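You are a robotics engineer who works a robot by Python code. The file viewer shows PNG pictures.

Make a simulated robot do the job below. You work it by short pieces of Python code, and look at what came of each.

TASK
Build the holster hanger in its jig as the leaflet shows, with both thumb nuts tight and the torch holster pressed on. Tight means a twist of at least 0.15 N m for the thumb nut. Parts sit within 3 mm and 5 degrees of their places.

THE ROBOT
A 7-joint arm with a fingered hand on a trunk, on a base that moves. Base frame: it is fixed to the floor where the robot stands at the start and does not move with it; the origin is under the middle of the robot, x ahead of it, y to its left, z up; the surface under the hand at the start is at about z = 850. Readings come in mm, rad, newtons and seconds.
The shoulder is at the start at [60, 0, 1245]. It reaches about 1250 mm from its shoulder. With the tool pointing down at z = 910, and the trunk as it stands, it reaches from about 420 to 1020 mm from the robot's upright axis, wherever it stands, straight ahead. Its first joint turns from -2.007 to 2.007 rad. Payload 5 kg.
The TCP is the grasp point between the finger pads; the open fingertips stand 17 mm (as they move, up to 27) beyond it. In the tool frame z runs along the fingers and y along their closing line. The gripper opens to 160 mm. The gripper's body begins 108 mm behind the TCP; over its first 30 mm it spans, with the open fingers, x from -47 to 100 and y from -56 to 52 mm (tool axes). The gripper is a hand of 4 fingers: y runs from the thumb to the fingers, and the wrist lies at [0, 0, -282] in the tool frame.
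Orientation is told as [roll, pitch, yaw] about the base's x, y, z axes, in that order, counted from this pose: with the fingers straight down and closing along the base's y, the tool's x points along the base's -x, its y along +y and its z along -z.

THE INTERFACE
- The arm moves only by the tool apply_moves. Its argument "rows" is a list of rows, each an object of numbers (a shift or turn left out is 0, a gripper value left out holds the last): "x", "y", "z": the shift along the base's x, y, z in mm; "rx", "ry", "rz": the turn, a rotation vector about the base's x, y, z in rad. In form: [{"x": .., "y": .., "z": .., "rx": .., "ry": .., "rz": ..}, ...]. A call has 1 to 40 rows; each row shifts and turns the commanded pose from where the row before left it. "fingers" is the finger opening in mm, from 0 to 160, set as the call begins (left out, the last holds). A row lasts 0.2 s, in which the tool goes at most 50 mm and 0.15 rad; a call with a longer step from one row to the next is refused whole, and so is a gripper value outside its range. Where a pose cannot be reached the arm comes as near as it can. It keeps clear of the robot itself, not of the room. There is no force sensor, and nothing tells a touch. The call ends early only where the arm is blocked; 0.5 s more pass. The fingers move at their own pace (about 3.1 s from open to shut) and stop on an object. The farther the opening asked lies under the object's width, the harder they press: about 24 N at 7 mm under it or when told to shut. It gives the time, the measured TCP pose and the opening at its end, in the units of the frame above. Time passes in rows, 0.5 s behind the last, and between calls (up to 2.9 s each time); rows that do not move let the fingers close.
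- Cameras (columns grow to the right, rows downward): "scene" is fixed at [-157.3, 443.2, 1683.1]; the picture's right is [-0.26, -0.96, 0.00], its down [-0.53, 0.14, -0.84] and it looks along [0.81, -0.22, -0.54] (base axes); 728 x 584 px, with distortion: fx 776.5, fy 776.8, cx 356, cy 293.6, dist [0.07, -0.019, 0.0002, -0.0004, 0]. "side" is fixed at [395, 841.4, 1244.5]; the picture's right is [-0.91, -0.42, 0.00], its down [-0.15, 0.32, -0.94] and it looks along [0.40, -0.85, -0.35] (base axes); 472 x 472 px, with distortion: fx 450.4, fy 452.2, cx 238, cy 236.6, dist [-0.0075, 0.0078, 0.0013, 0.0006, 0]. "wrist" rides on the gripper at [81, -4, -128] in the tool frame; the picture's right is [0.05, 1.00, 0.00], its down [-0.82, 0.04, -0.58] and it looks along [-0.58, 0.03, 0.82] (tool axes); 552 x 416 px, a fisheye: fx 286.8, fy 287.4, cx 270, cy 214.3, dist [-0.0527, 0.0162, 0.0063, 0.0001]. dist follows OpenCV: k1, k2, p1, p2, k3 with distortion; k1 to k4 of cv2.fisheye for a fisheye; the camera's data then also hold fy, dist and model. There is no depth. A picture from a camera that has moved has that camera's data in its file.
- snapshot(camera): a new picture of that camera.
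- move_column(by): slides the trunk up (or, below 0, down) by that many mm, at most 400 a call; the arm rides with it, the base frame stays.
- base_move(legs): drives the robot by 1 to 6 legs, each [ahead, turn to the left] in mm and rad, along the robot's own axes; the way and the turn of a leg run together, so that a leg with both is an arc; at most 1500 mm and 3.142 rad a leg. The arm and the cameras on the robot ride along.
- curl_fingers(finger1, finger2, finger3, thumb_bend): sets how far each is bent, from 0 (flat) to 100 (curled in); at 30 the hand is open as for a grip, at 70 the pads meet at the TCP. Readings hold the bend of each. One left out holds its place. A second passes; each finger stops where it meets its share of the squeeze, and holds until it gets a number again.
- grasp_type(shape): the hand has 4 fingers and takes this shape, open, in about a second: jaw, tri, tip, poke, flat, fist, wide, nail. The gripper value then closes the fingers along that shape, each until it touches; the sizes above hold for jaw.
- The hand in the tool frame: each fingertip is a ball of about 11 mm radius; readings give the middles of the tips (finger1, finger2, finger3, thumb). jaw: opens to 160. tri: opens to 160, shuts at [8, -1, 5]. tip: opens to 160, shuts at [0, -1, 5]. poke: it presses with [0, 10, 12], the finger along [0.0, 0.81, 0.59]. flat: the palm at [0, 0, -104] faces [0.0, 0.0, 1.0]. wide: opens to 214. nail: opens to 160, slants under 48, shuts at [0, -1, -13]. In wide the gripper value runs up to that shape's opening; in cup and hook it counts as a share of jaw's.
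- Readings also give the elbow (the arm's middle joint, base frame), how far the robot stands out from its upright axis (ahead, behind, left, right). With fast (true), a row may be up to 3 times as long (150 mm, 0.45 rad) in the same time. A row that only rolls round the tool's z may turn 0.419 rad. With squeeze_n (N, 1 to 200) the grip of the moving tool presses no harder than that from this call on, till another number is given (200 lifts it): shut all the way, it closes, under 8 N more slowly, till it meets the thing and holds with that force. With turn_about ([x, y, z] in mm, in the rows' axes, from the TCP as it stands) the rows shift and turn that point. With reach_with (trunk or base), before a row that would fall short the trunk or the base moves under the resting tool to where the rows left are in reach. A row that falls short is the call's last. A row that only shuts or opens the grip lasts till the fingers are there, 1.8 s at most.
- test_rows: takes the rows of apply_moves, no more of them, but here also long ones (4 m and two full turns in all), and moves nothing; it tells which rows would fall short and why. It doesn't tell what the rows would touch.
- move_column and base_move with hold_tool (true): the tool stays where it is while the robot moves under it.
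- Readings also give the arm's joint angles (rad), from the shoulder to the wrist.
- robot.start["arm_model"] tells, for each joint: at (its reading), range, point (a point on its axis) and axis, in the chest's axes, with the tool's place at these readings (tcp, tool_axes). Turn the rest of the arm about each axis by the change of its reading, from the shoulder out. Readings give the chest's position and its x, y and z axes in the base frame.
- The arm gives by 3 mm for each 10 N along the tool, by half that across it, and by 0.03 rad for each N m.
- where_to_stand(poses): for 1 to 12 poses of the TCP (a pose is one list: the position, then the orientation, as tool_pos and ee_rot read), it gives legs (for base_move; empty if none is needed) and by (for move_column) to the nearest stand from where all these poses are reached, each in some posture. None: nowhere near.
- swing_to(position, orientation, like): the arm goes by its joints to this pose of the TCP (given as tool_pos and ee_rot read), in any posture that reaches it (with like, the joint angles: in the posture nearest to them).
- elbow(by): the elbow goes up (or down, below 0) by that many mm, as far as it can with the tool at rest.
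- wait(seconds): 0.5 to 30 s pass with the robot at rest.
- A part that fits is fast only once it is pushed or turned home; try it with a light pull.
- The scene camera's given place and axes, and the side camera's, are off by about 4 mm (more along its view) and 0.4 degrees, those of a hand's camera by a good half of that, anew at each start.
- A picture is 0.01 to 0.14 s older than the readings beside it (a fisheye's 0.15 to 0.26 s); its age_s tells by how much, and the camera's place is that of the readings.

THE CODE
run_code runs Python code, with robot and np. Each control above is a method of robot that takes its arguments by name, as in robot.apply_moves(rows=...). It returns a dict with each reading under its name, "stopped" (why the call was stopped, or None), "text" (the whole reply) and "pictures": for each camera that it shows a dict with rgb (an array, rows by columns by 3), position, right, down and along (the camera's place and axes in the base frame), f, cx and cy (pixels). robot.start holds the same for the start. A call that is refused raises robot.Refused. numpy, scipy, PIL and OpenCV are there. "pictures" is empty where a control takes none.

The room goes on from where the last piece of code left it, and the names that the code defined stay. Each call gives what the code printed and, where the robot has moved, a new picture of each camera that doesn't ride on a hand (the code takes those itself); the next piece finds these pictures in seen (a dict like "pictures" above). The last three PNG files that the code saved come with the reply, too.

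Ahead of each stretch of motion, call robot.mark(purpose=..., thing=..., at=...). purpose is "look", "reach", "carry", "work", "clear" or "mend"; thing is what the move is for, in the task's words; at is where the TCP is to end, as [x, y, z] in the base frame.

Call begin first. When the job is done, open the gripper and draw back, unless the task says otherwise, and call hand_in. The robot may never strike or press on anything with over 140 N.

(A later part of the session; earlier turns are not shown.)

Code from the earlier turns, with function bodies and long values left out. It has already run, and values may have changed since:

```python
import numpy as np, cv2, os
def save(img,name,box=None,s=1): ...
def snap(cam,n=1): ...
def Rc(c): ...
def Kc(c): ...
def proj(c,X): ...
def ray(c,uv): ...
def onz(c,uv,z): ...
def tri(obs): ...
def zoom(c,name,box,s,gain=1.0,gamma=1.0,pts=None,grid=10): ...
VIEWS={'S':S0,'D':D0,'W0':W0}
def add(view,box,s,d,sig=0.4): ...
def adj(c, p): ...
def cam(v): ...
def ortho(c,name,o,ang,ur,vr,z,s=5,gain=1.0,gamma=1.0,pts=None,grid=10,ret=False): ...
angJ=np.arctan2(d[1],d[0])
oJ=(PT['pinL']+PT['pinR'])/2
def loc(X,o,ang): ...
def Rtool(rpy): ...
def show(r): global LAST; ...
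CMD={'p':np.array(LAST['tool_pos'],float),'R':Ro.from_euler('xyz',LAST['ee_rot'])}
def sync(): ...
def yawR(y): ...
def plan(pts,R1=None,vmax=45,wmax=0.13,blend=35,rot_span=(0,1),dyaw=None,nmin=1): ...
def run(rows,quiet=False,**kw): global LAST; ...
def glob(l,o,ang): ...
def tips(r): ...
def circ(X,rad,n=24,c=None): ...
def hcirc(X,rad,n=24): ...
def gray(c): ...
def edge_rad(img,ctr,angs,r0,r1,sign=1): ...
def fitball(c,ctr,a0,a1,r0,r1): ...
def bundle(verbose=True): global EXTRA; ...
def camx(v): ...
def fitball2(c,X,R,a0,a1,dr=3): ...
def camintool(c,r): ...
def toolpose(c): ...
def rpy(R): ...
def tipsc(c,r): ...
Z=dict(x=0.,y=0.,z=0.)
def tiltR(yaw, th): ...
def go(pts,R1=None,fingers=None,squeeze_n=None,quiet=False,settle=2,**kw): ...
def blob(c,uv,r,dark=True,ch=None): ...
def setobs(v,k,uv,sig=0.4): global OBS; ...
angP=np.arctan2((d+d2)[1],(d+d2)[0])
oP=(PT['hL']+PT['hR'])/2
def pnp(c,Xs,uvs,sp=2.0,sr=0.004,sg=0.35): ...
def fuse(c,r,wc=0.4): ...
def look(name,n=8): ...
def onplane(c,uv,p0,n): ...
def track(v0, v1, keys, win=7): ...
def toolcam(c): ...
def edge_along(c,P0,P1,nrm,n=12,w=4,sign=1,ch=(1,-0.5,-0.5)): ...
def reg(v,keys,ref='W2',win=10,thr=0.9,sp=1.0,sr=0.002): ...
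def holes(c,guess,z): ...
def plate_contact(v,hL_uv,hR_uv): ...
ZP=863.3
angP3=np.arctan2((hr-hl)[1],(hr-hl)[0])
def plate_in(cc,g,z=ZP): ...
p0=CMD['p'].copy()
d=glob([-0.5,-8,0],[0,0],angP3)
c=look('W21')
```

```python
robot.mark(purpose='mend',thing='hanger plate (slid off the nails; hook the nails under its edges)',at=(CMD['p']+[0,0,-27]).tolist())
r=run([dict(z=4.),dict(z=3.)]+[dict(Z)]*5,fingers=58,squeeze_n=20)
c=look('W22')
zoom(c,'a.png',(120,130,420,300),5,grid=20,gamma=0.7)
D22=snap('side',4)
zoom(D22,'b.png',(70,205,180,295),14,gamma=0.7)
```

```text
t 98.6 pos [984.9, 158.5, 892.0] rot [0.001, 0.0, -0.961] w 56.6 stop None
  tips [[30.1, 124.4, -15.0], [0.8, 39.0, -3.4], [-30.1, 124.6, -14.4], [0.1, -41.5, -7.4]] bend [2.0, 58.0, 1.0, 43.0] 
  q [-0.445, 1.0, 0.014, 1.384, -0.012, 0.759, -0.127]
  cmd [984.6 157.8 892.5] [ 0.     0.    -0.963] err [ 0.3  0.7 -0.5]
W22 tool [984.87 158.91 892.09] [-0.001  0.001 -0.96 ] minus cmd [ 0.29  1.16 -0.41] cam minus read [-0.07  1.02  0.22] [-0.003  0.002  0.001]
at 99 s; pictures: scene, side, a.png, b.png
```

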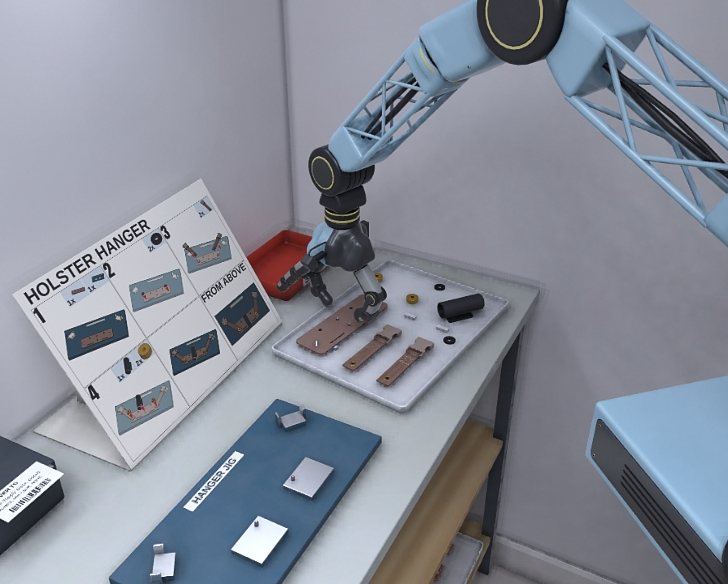

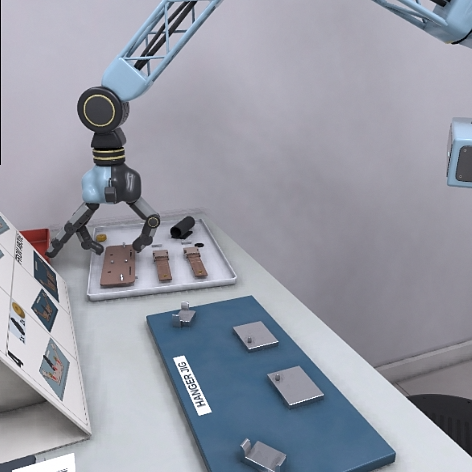

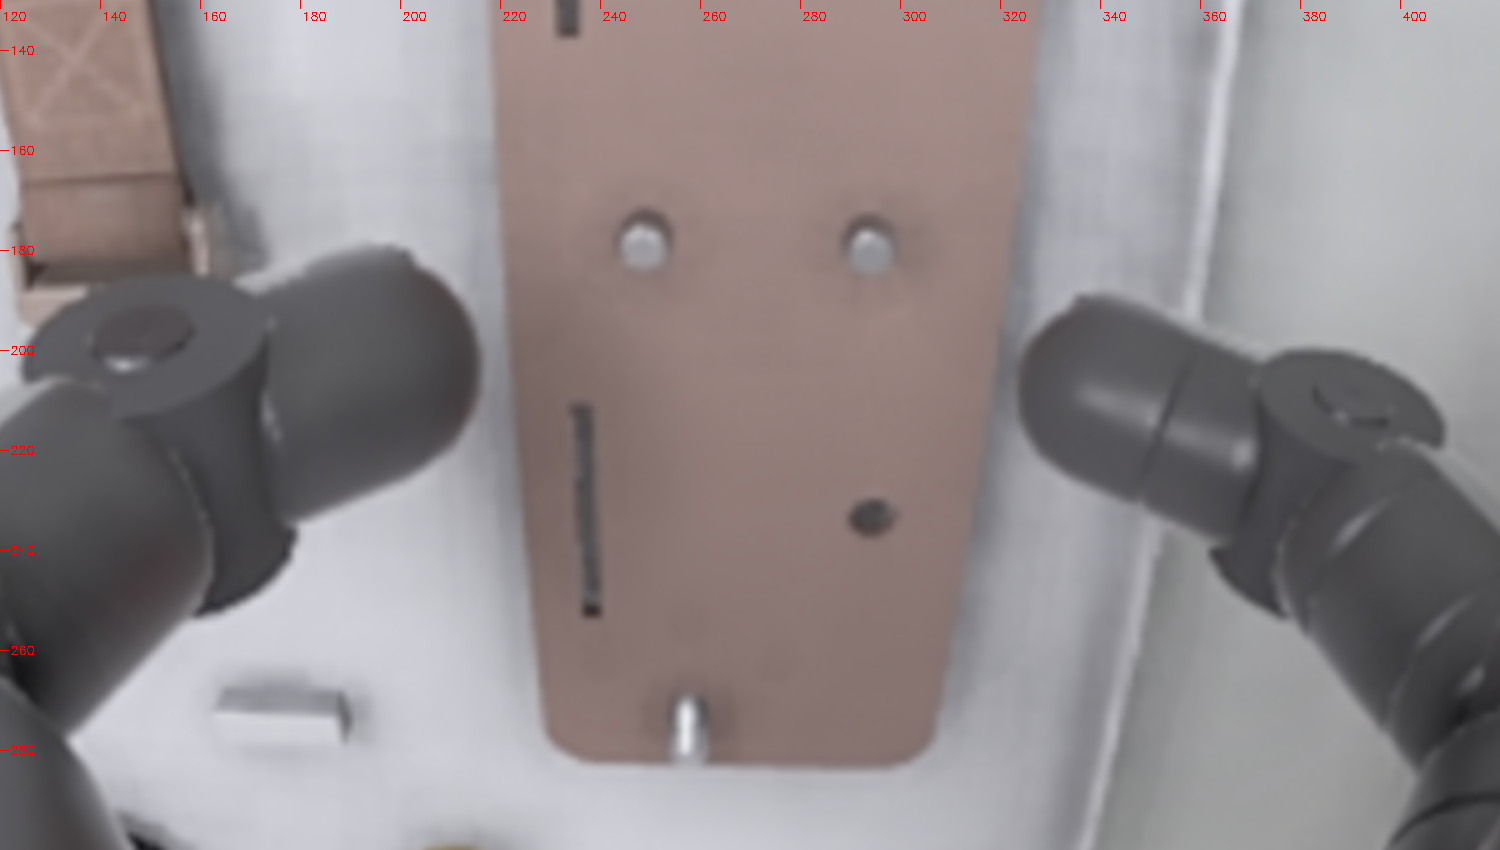

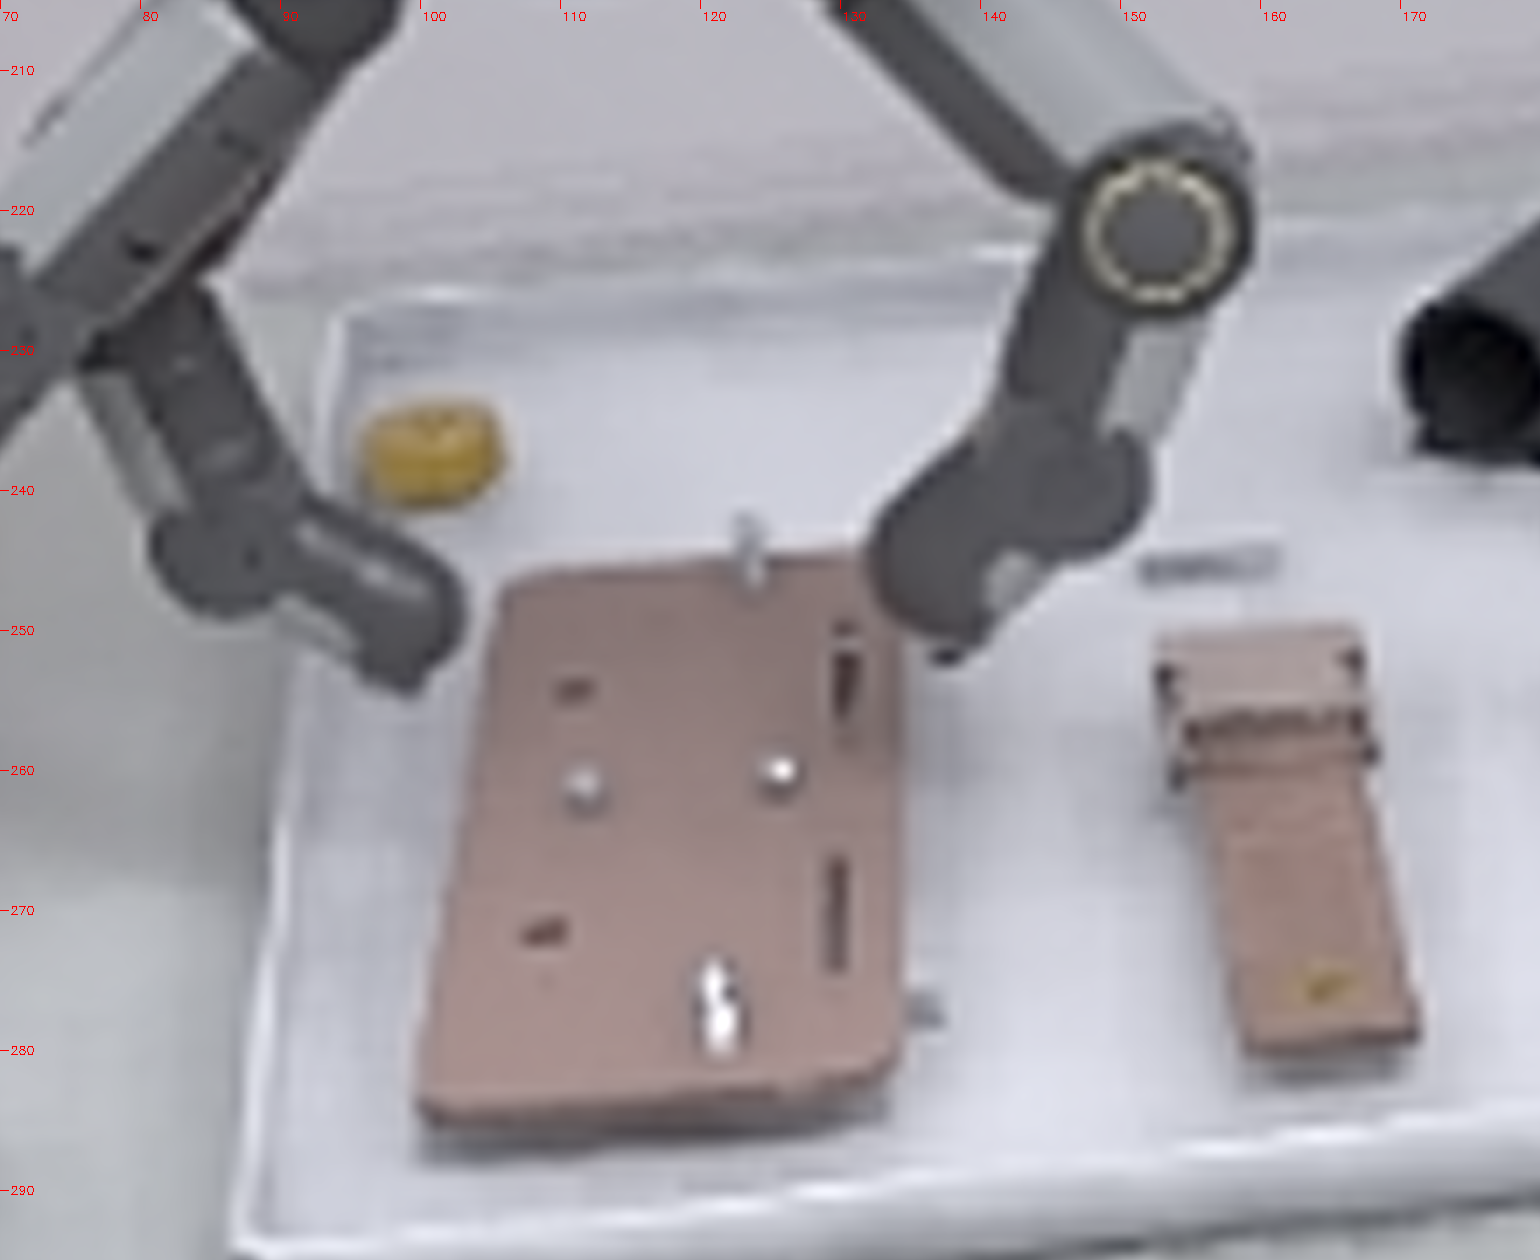

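```python
def plate_pose(v,uvL,uvR):
    cc=cam(v);a=blob(cc,uvL,8.5);b=blob(cc,uvR,6.5);z=ZP
    for i in range(2):
        h1,h2=onz(cc,a,z)[0],onz(cc,b,z)[0];z=cc['position'][2]-(cc['position'][2]-z)*90/np.linalg.norm(h1-h2)
    h1,h2=onz(cc,a,z)[0],onz(cc,b,z)[0];o_=(h1+h2)/2;a_=np.arctan2((h2-h1)[1],(h2-h1)[0]);p,R=toolpose(VIEWS[v])
    print('plate z',z.round(2),'tool in plate frame',loc(p,o_,a_),'yaw err',round(rpy(R)[2]-a_,4),'plate in tray',loc(o_,oP,angP),round(a_-angP,3));return o_,a_,p,z
o4,a4,p,z=plate_pose('W22',(306.5,108),(294.3,233.6))
tgt=glob([0,-18+0.1,0],o4,a4);tgt[2]=855+13-0.9+0.5+(z-ZP)
dd=tgt-p;print(dd)
r=go([CMD['p']+dd+[0,0,9],CMD['p']+dd],tiltR(a4-0.002,0.028),vmax=7,blend=5,fingers=62)
c=look('W23')
zoom(c,'a.png',(120,90,420,300),5,grid=20,gamma=0.7)
zoom(snap('side',4),'b.png',(70,215,180,295),14,gamma=0.7)
```

```text
plate z 862.78 tool in plate frame [ -1.436 -19.226 892.087] yaw err -0.0243 plate in tray [  1.617   7.468 862.781] -0.052
[  1.919  -0.369 -25.006]
t 100.5 pos [985.5, 158.1, 867.7] rot [0.026, 0.001, -0.938] w 61.5 stop None
  tips [[30.1, 124.4, -15.0], [-0.8, 41.8, -2.1], [-30.1, 124.6, -14.4], [-0.6, -43.9, -3.0]] bend [2.0, 56.0, 1.0, 43.0] 
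  q [-0.436, 1.026, 0.023, 1.398, -0.019, 0.693, -0.15]
  cmd [986.5 157.4 867.5] [ 0.028 -0.    -0.938] err [-1.   0.7  0.2]
W23 tool [984.81 158.11 868.04] [ 0.026  0.001 -0.938] minus cmd [-1.7   0.73  0.55] cam minus read [-1.73  0.03  0.85] [-0.     0.     0.001]
at 100 s; pictures: scene, side, a.png, b.png
```

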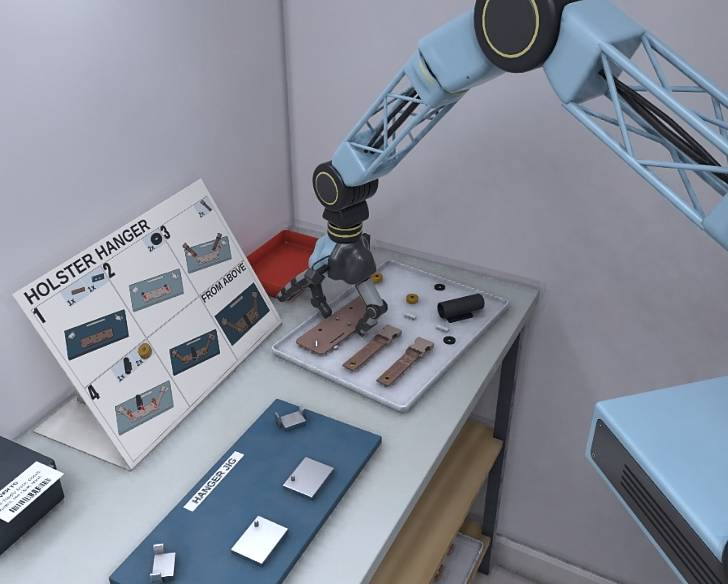

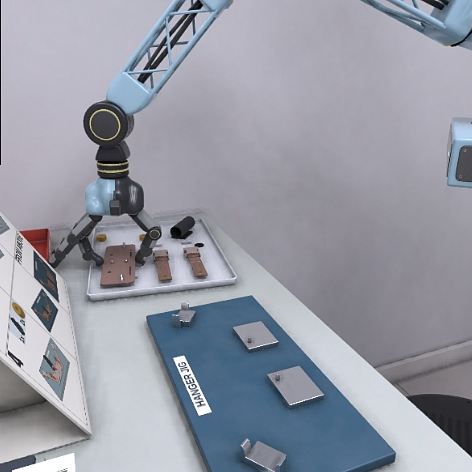

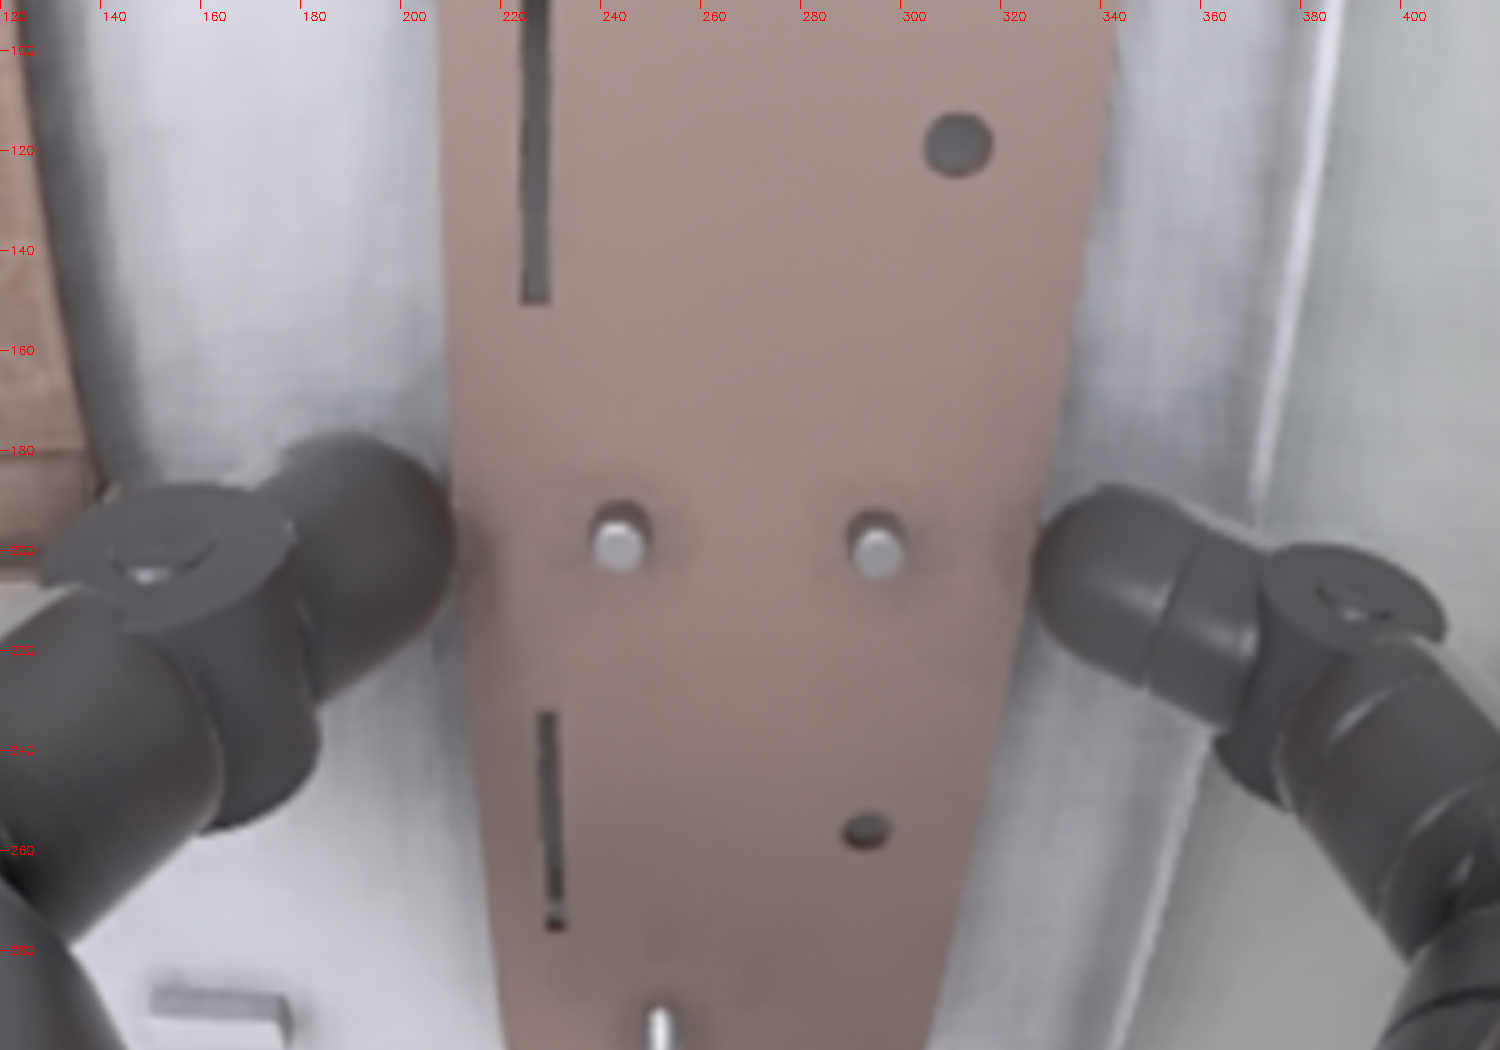

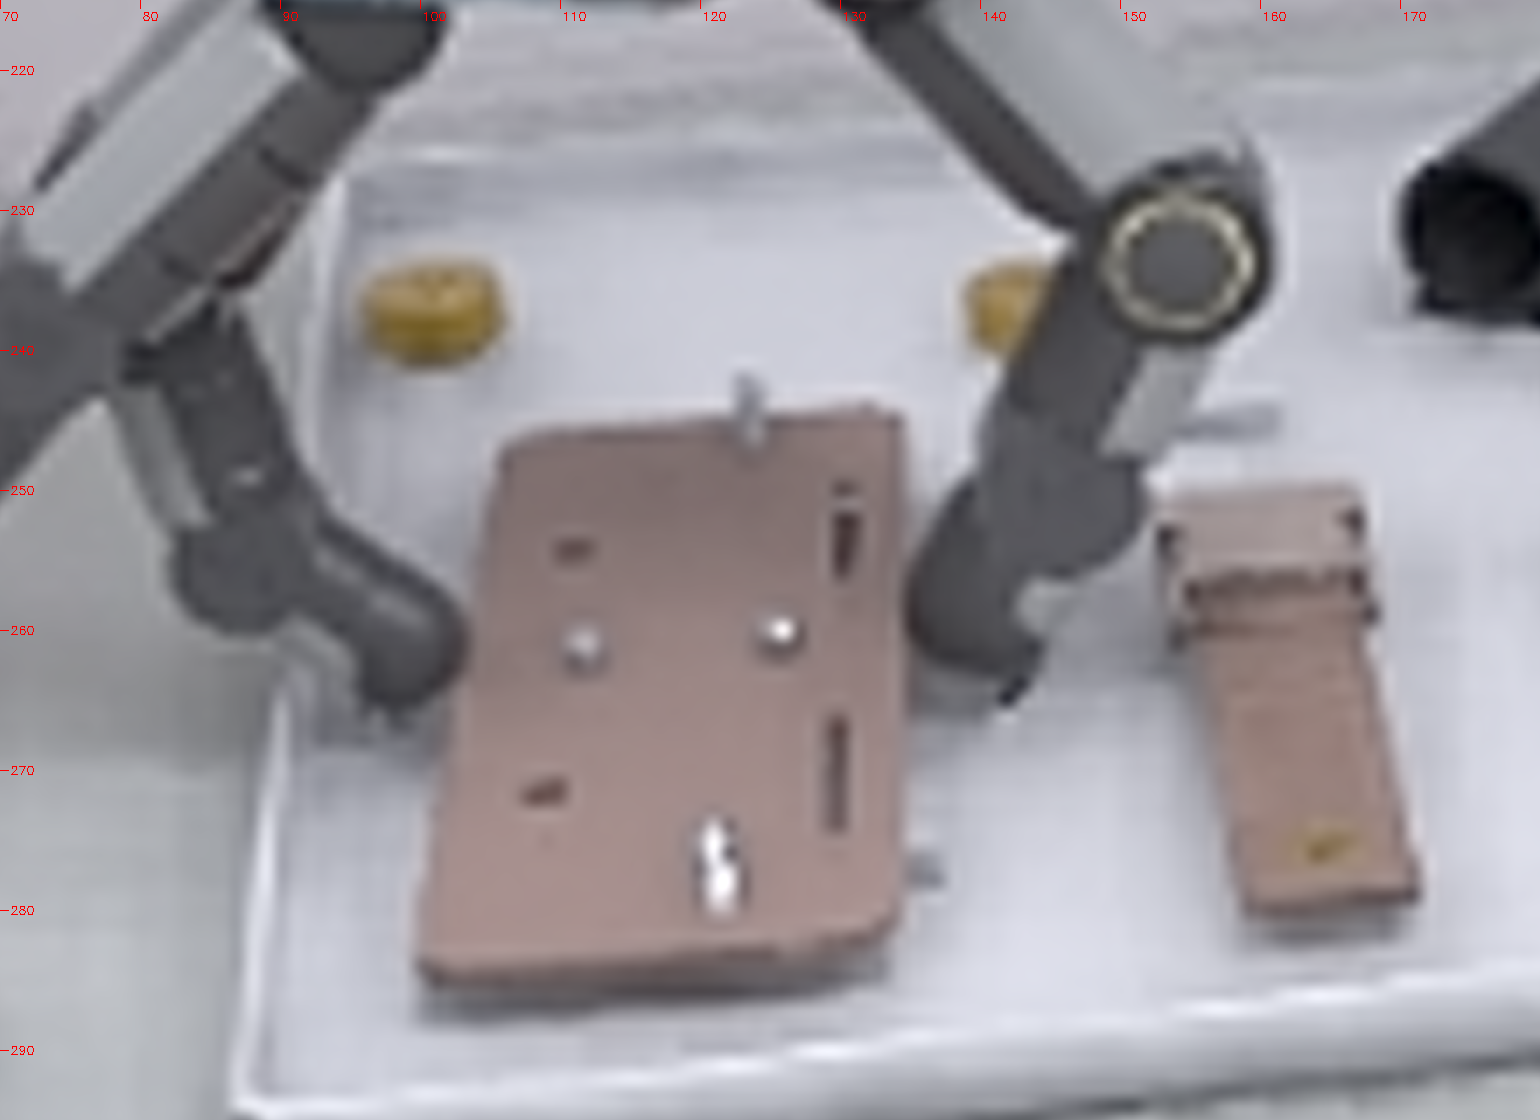

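```python
ax=np.array([np.cos(a4),np.sin(a4),0]);rv=-0.016*ax
rows=[dict(z=-1.0,rx=rv[0],ry=rv[1],x=0.6,y=-0.7),dict(z=-1.8),dict(z=-1.8),dict(z=-1.5),dict(z=-1.0),dict(Z),dict(Z)]
r=run(rows,fingers=30,squeeze_n=18)
r=robot.wait(seconds=0.5);show(r)
c=look('W24')
zoom(c,'a.png',(120,90,420,300),5,grid=20,gamma=0.7)
zoom(snap('side',4),'b.png',(50,215,170,295),13,gamma=0.7)
```

```text
t 102.3 pos [985.3, 157.2, 862.7] rot [0.017, 0.003, -0.938] w 40.8 stop None
  tips [[30.0, 109.5, -2.5], [0.0, 25.6, -12.6], [-30.4, 110.5, -3.1], [0.2, -35.7, -12.6]] bend [16.0, 67.0, 15.0, 46.0] 
  q [-0.436, 1.038, 0.021, 1.384, -0.021, 0.703, -0.148]
  cmd [987.1 156.7 860.4] [ 0.012 -0.    -0.938] err [-1.8  0.5  2.3]
t 102.8 pos [985.3, 157.2, 862.7] rot [0.018, 0.003, -0.938] w 40.8 stop None
  tips [[30.7, 112.7, -6.2], [0.0, 25.6, -12.6], [-30.3, 113.9, -5.9], [0.2, -35.7, -12.6]] bend [12.0, 67.0, 11.0, 46.0] 
  q [-0.436, 1.038, 0.021, 1.384, -0.021, 0.703, -0.148]
W24 tool [985.13 157.25 862.37] [ 0.017  0.002 -0.937] minus cmd [-1.97  0.57  1.98] cam minus read [-0.42  0.12 -0.82] [-0.002 -0.002  0.001]
at 103 s; pictures: scene, side, a.png, b.png
```

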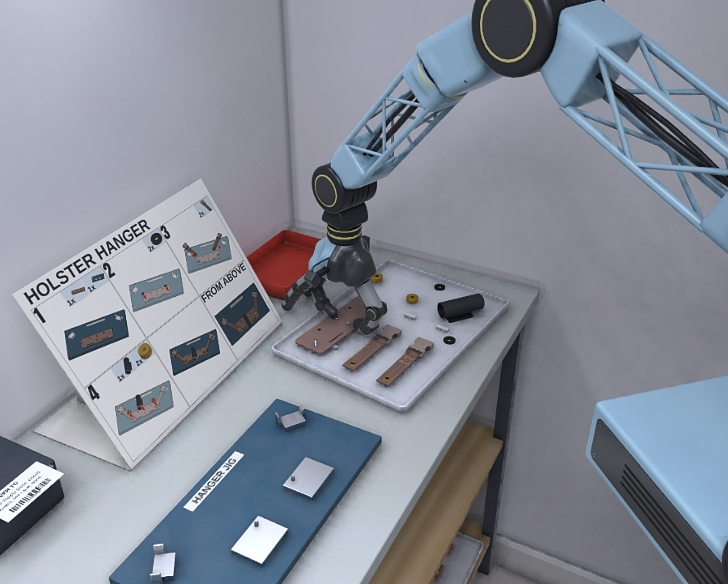

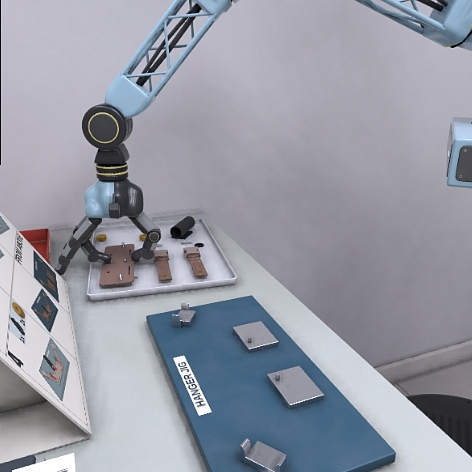

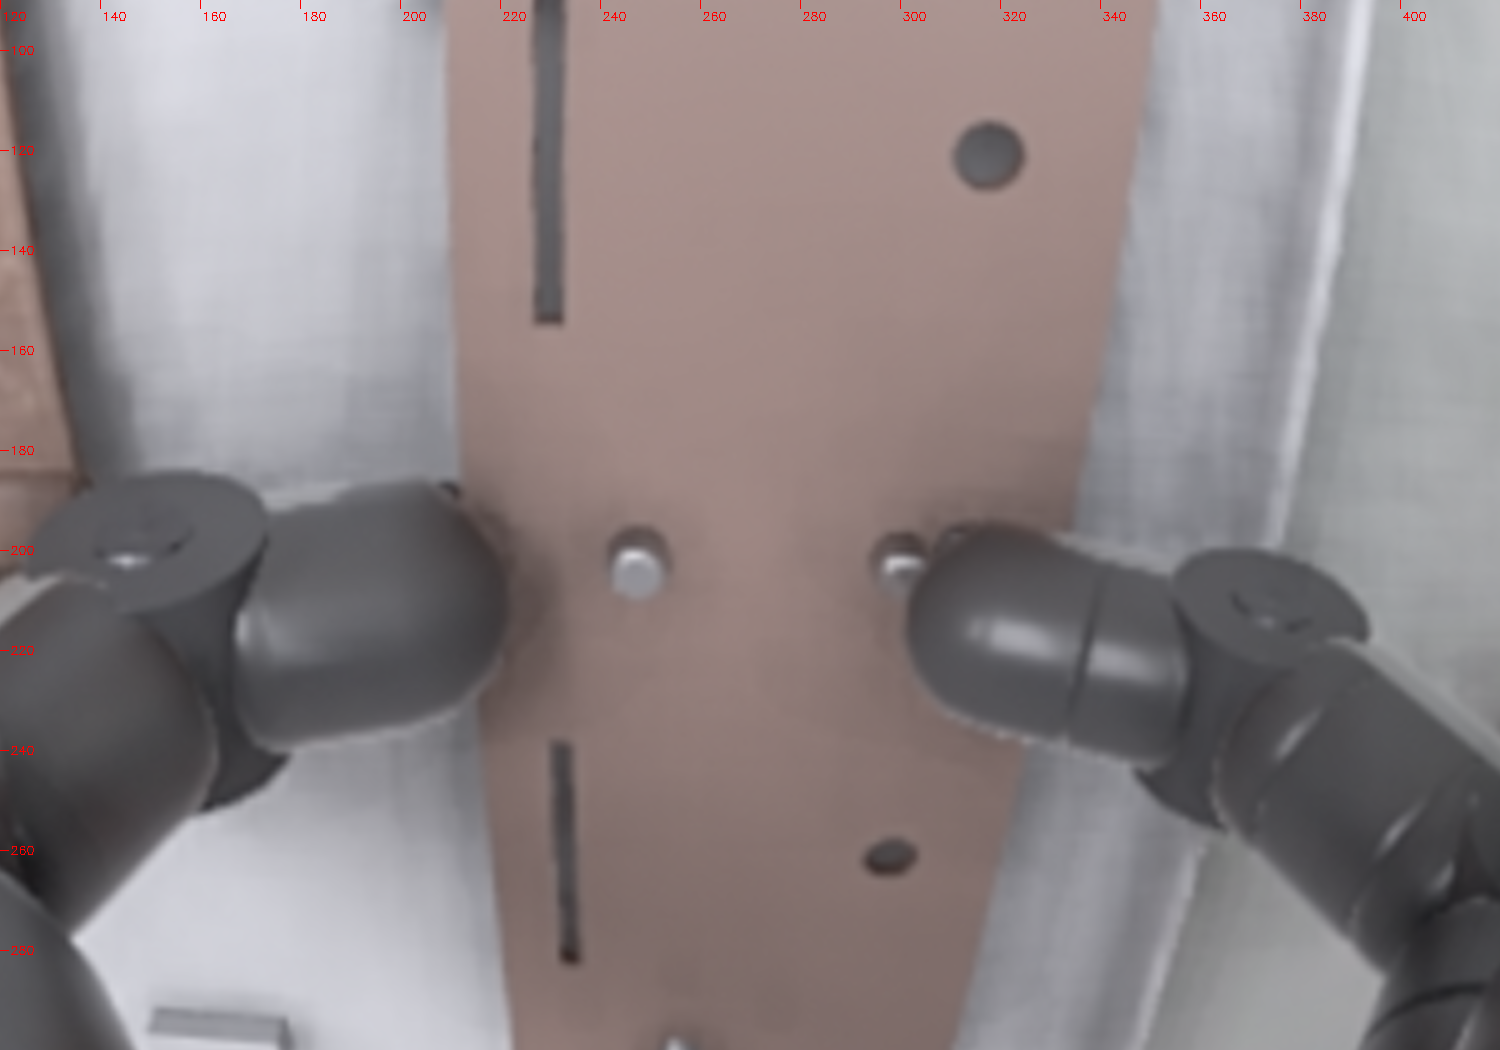

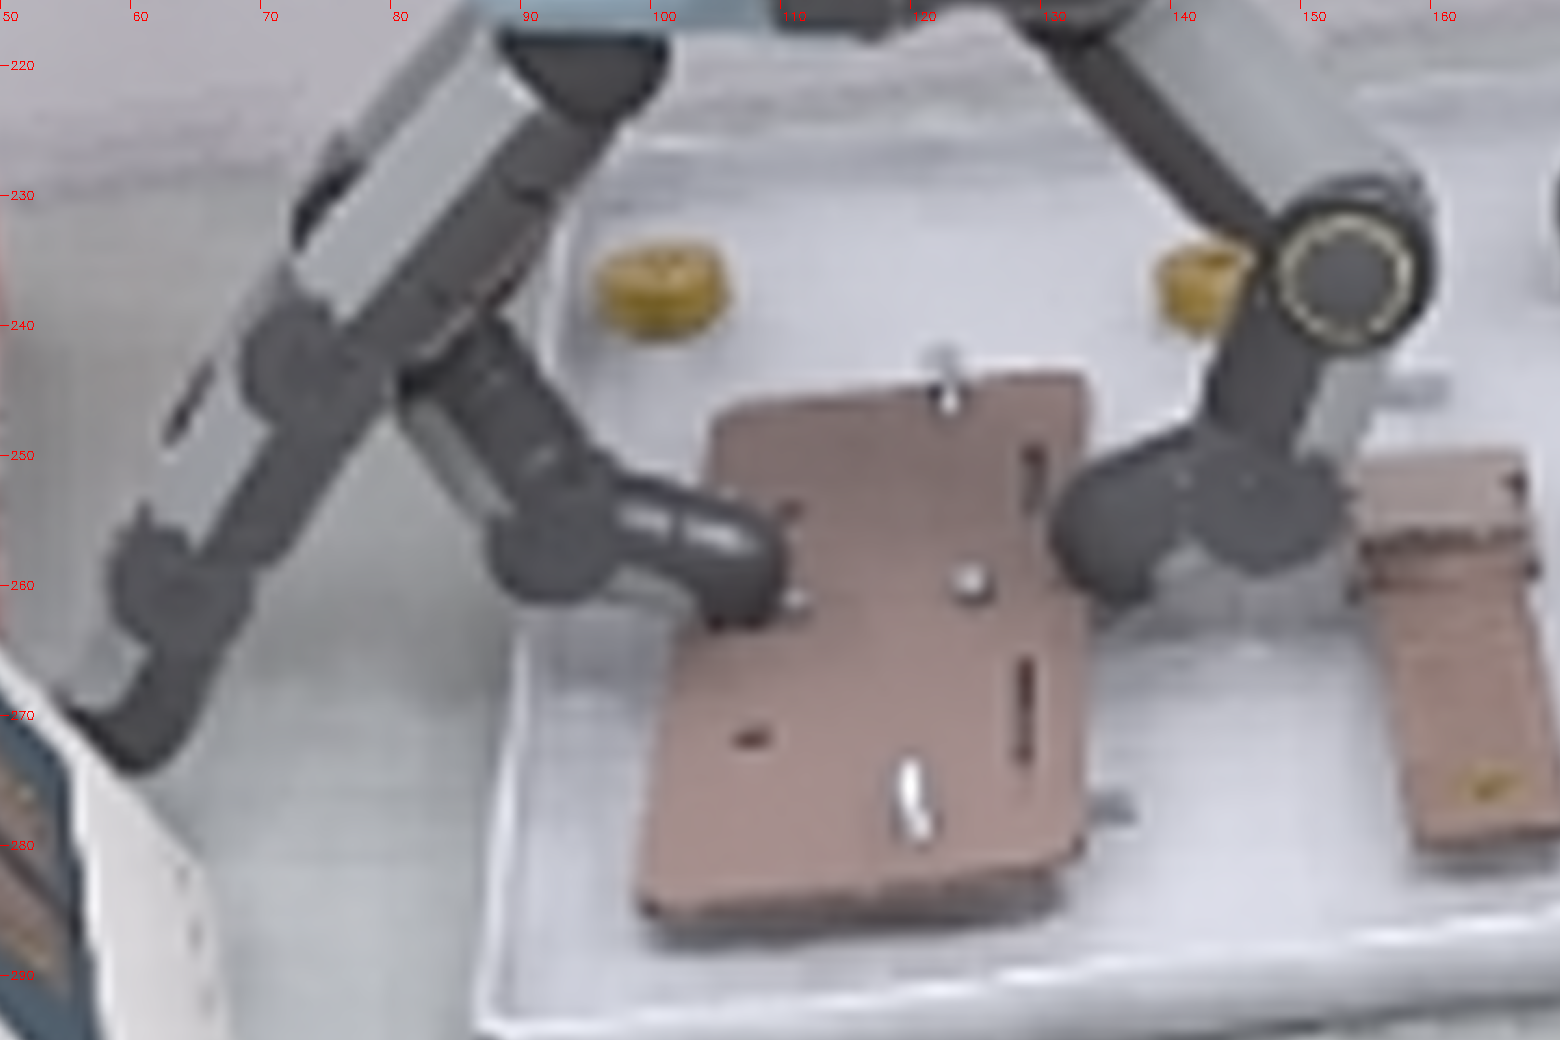

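```python
robot.mark(purpose='carry',thing='hanger plate',at=glob([0,-18,876],oJ,angJ).tolist())
r=run([dict(z=1.5),dict(z=2.),dict(z=2.),dict(z=2.5),dict(z=3.),dict(z=2.),dict(Z)])
c=look('W25')
zoom(c,'a.png',(120,90,420,300),5,grid=20,gamma=0.7)
zoom(snap('side',4),'b.png',(50,215,170,295),13,gamma=0.7)
```

```text
t 104.2 pos [987.1, 157.7, 873.7] rot [0.015, 0.004, -0.938] w 40.4 stop None
  tips [[29.8, 115.3, -6.9], [0.0, 25.6, -12.6], [-30.4, 114.0, -7.2], [0.2, -35.7, -12.6]] bend [10.0, 67.0, 11.0, 46.0] 
  q [-0.435, 1.023, 0.023, 1.386, -0.019, 0.719, -0.15]
  cmd [987.1 156.7 873.4] [ 0.012 -0.    -0.938] err [-0.   1.   0.3]
W25 tool [986.59 157.68 873.71] [ 0.015  0.004 -0.938] minus cmd [-0.52  1.    0.32] cam minus read [-1.28 -0.05  0.03] [-0.     0.    -0.001]
at 104 s; pictures: scene, side, a.png, b.png
```

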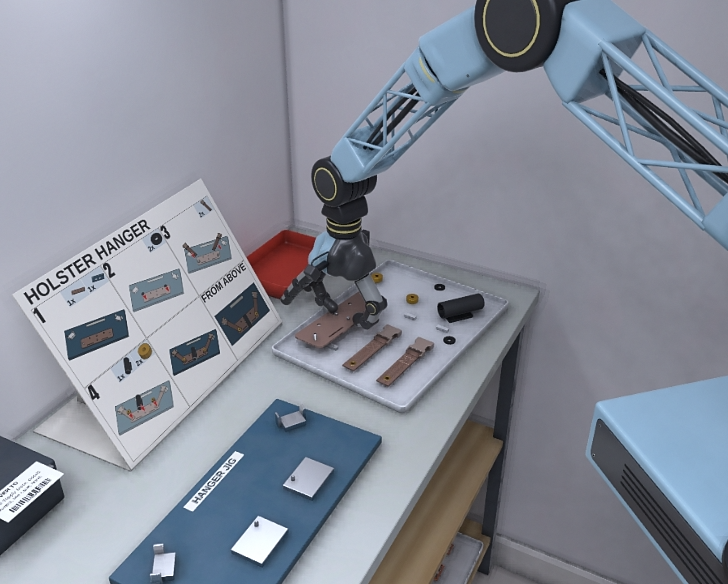

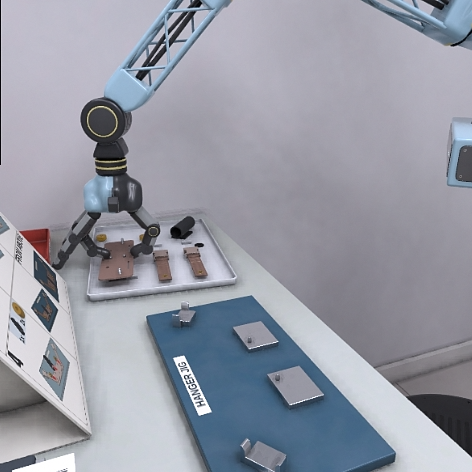

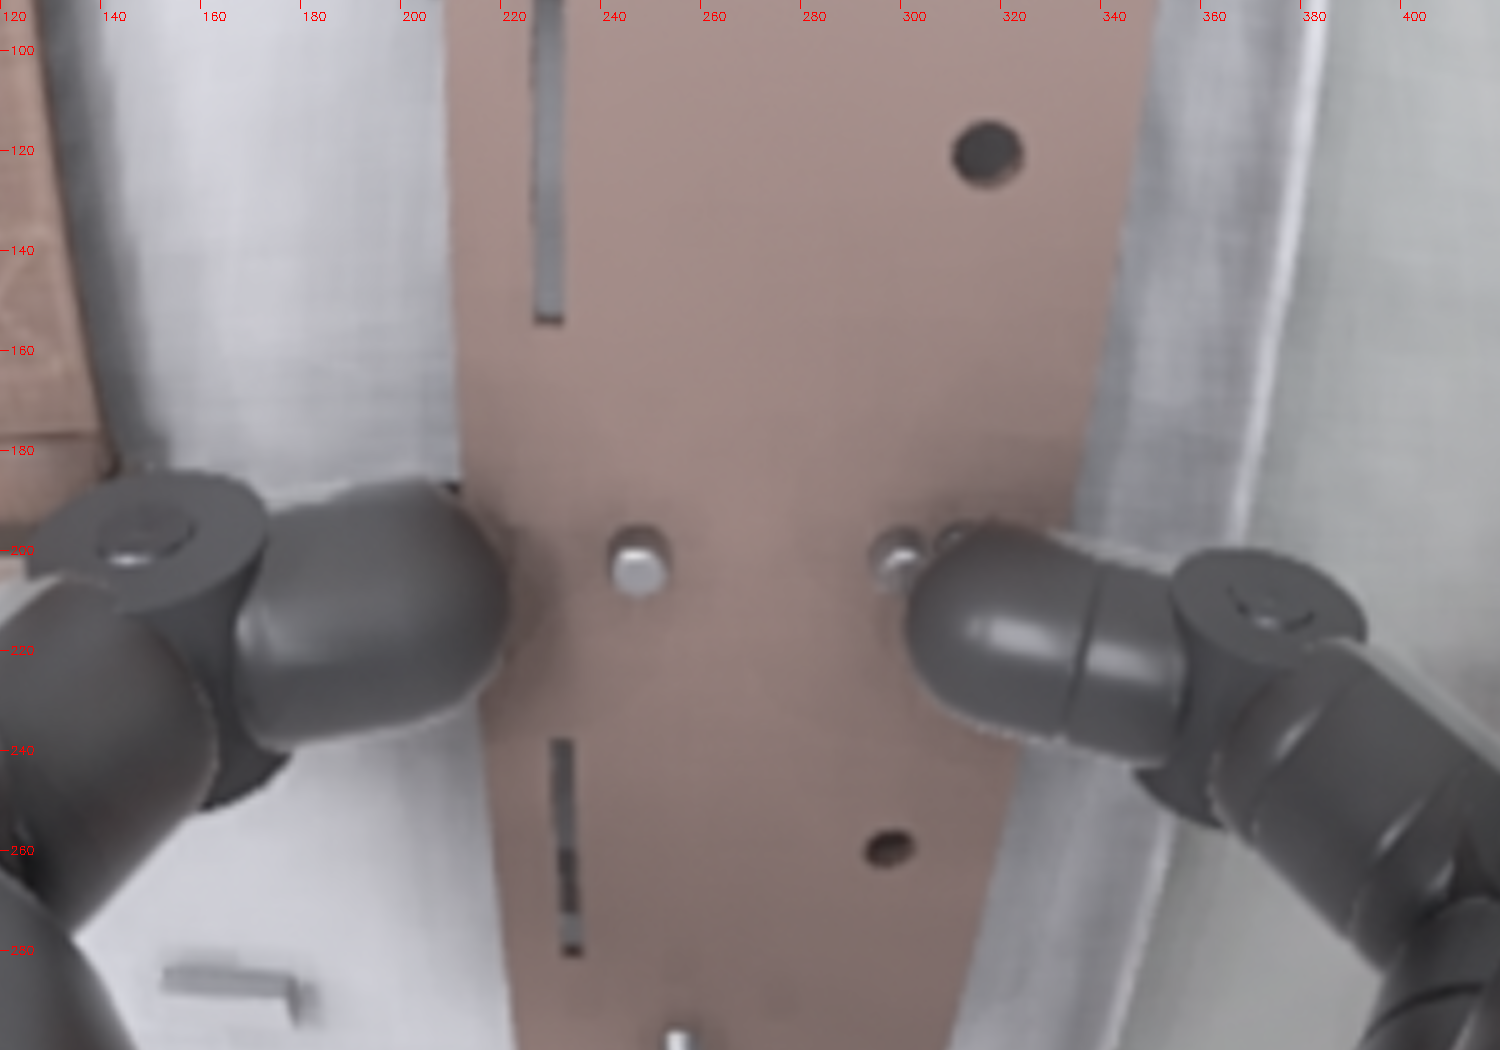

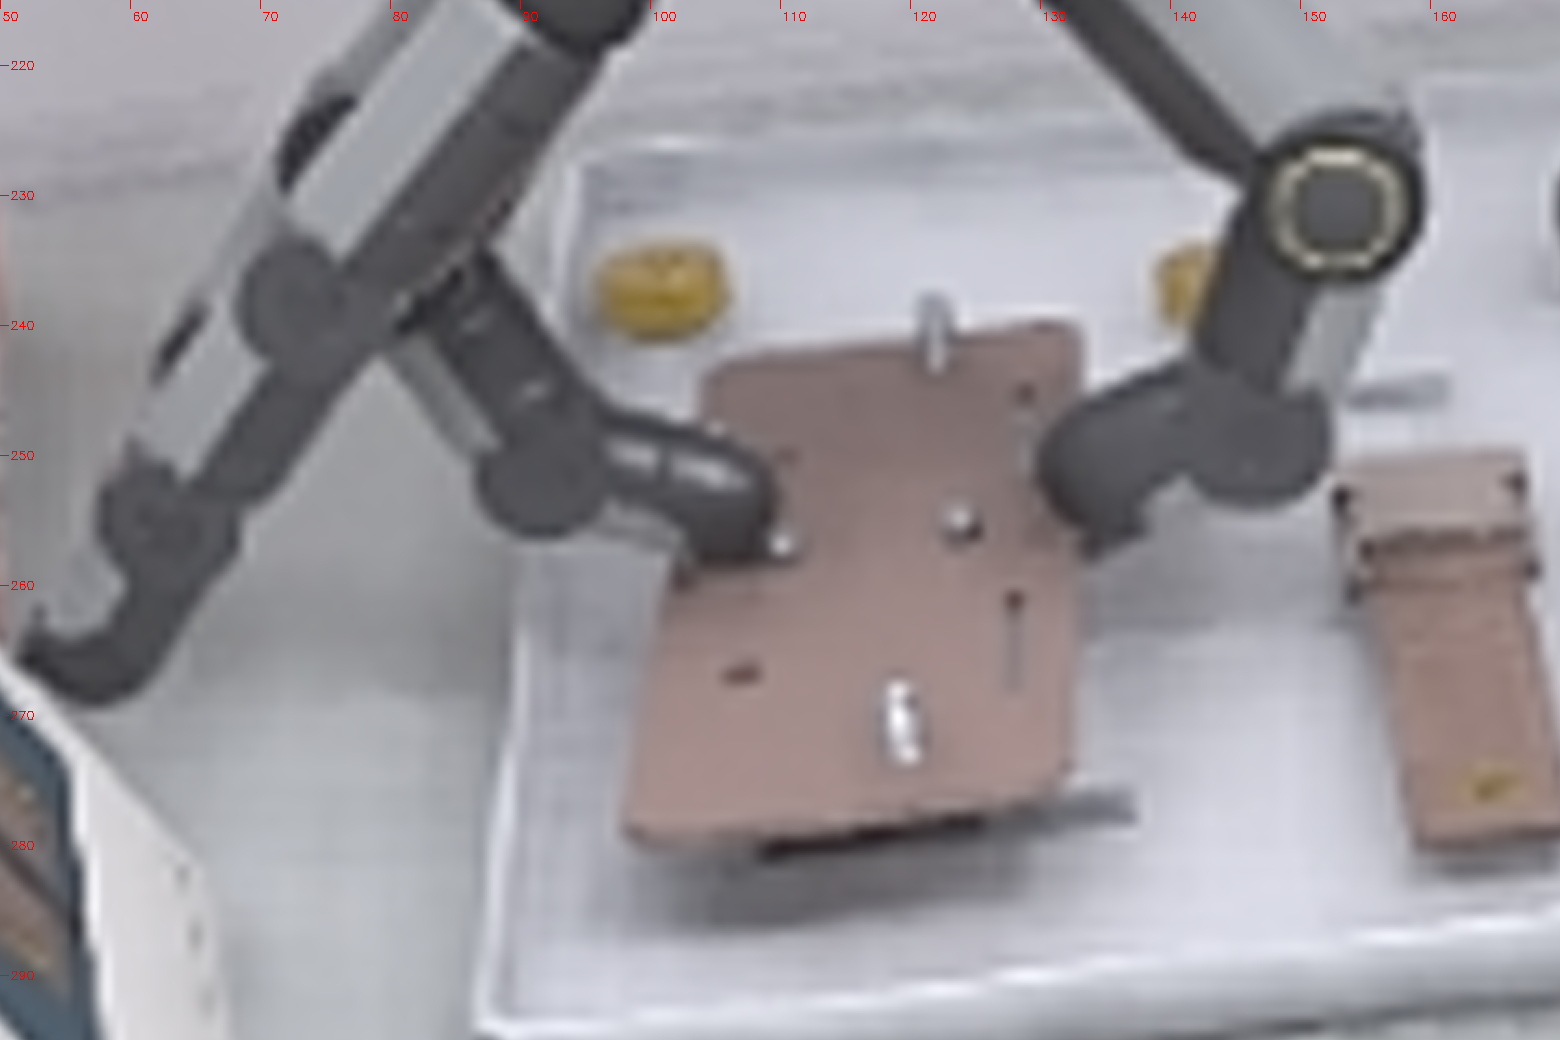

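```python
def feats(c,g):
    return np.array([blob(c,g[0],10),blob(c,g[1],7.5),blob(c,g[2],8,dark=False,ch=(-0.3,0,1))])
g=[(317.5,121),(298,259.7),(247.6,204)]
f0=feats(VIEWS['W25'],g)
r=robot.wait(seconds=3);show(r)
c=look('W26');f1=feats(c,g);print(f0,f1-f0)
zoom(c,'a.png',(0,0,552,416),2.8,grid=20)
```

```text
t 107.2 pos [987.1, 158.0, 874.0] rot [0.015, 0.004, -0.938] w 40.4 stop None
  tips [[29.8, 115.3, -6.9], [0.0, 25.6, -12.6], [-30.4, 114.0, -7.2], [0.2, -35.7, -12.6]] bend [10.0, 67.0, 11.0, 46.0] 
  q [-0.435, 1.025, 0.023, 1.384, -0.019, 0.721, -0.148]
W26 tool [986.56 157.96 874.01] [ 0.015  0.004 -0.938] minus cmd [-0.55  1.28  0.62] cam minus read [-1.35 -0.1   0.03] [-0.001  0.    -0.001]
[[317.378 120.777]
 [297.718 259.609]
 [247.6   204.092]] [[-0.002 -0.001]
 [-0.007  0.068]
 [ 0.015 -0.009]]
at 107 s; pictures: scene, side, a.png
```

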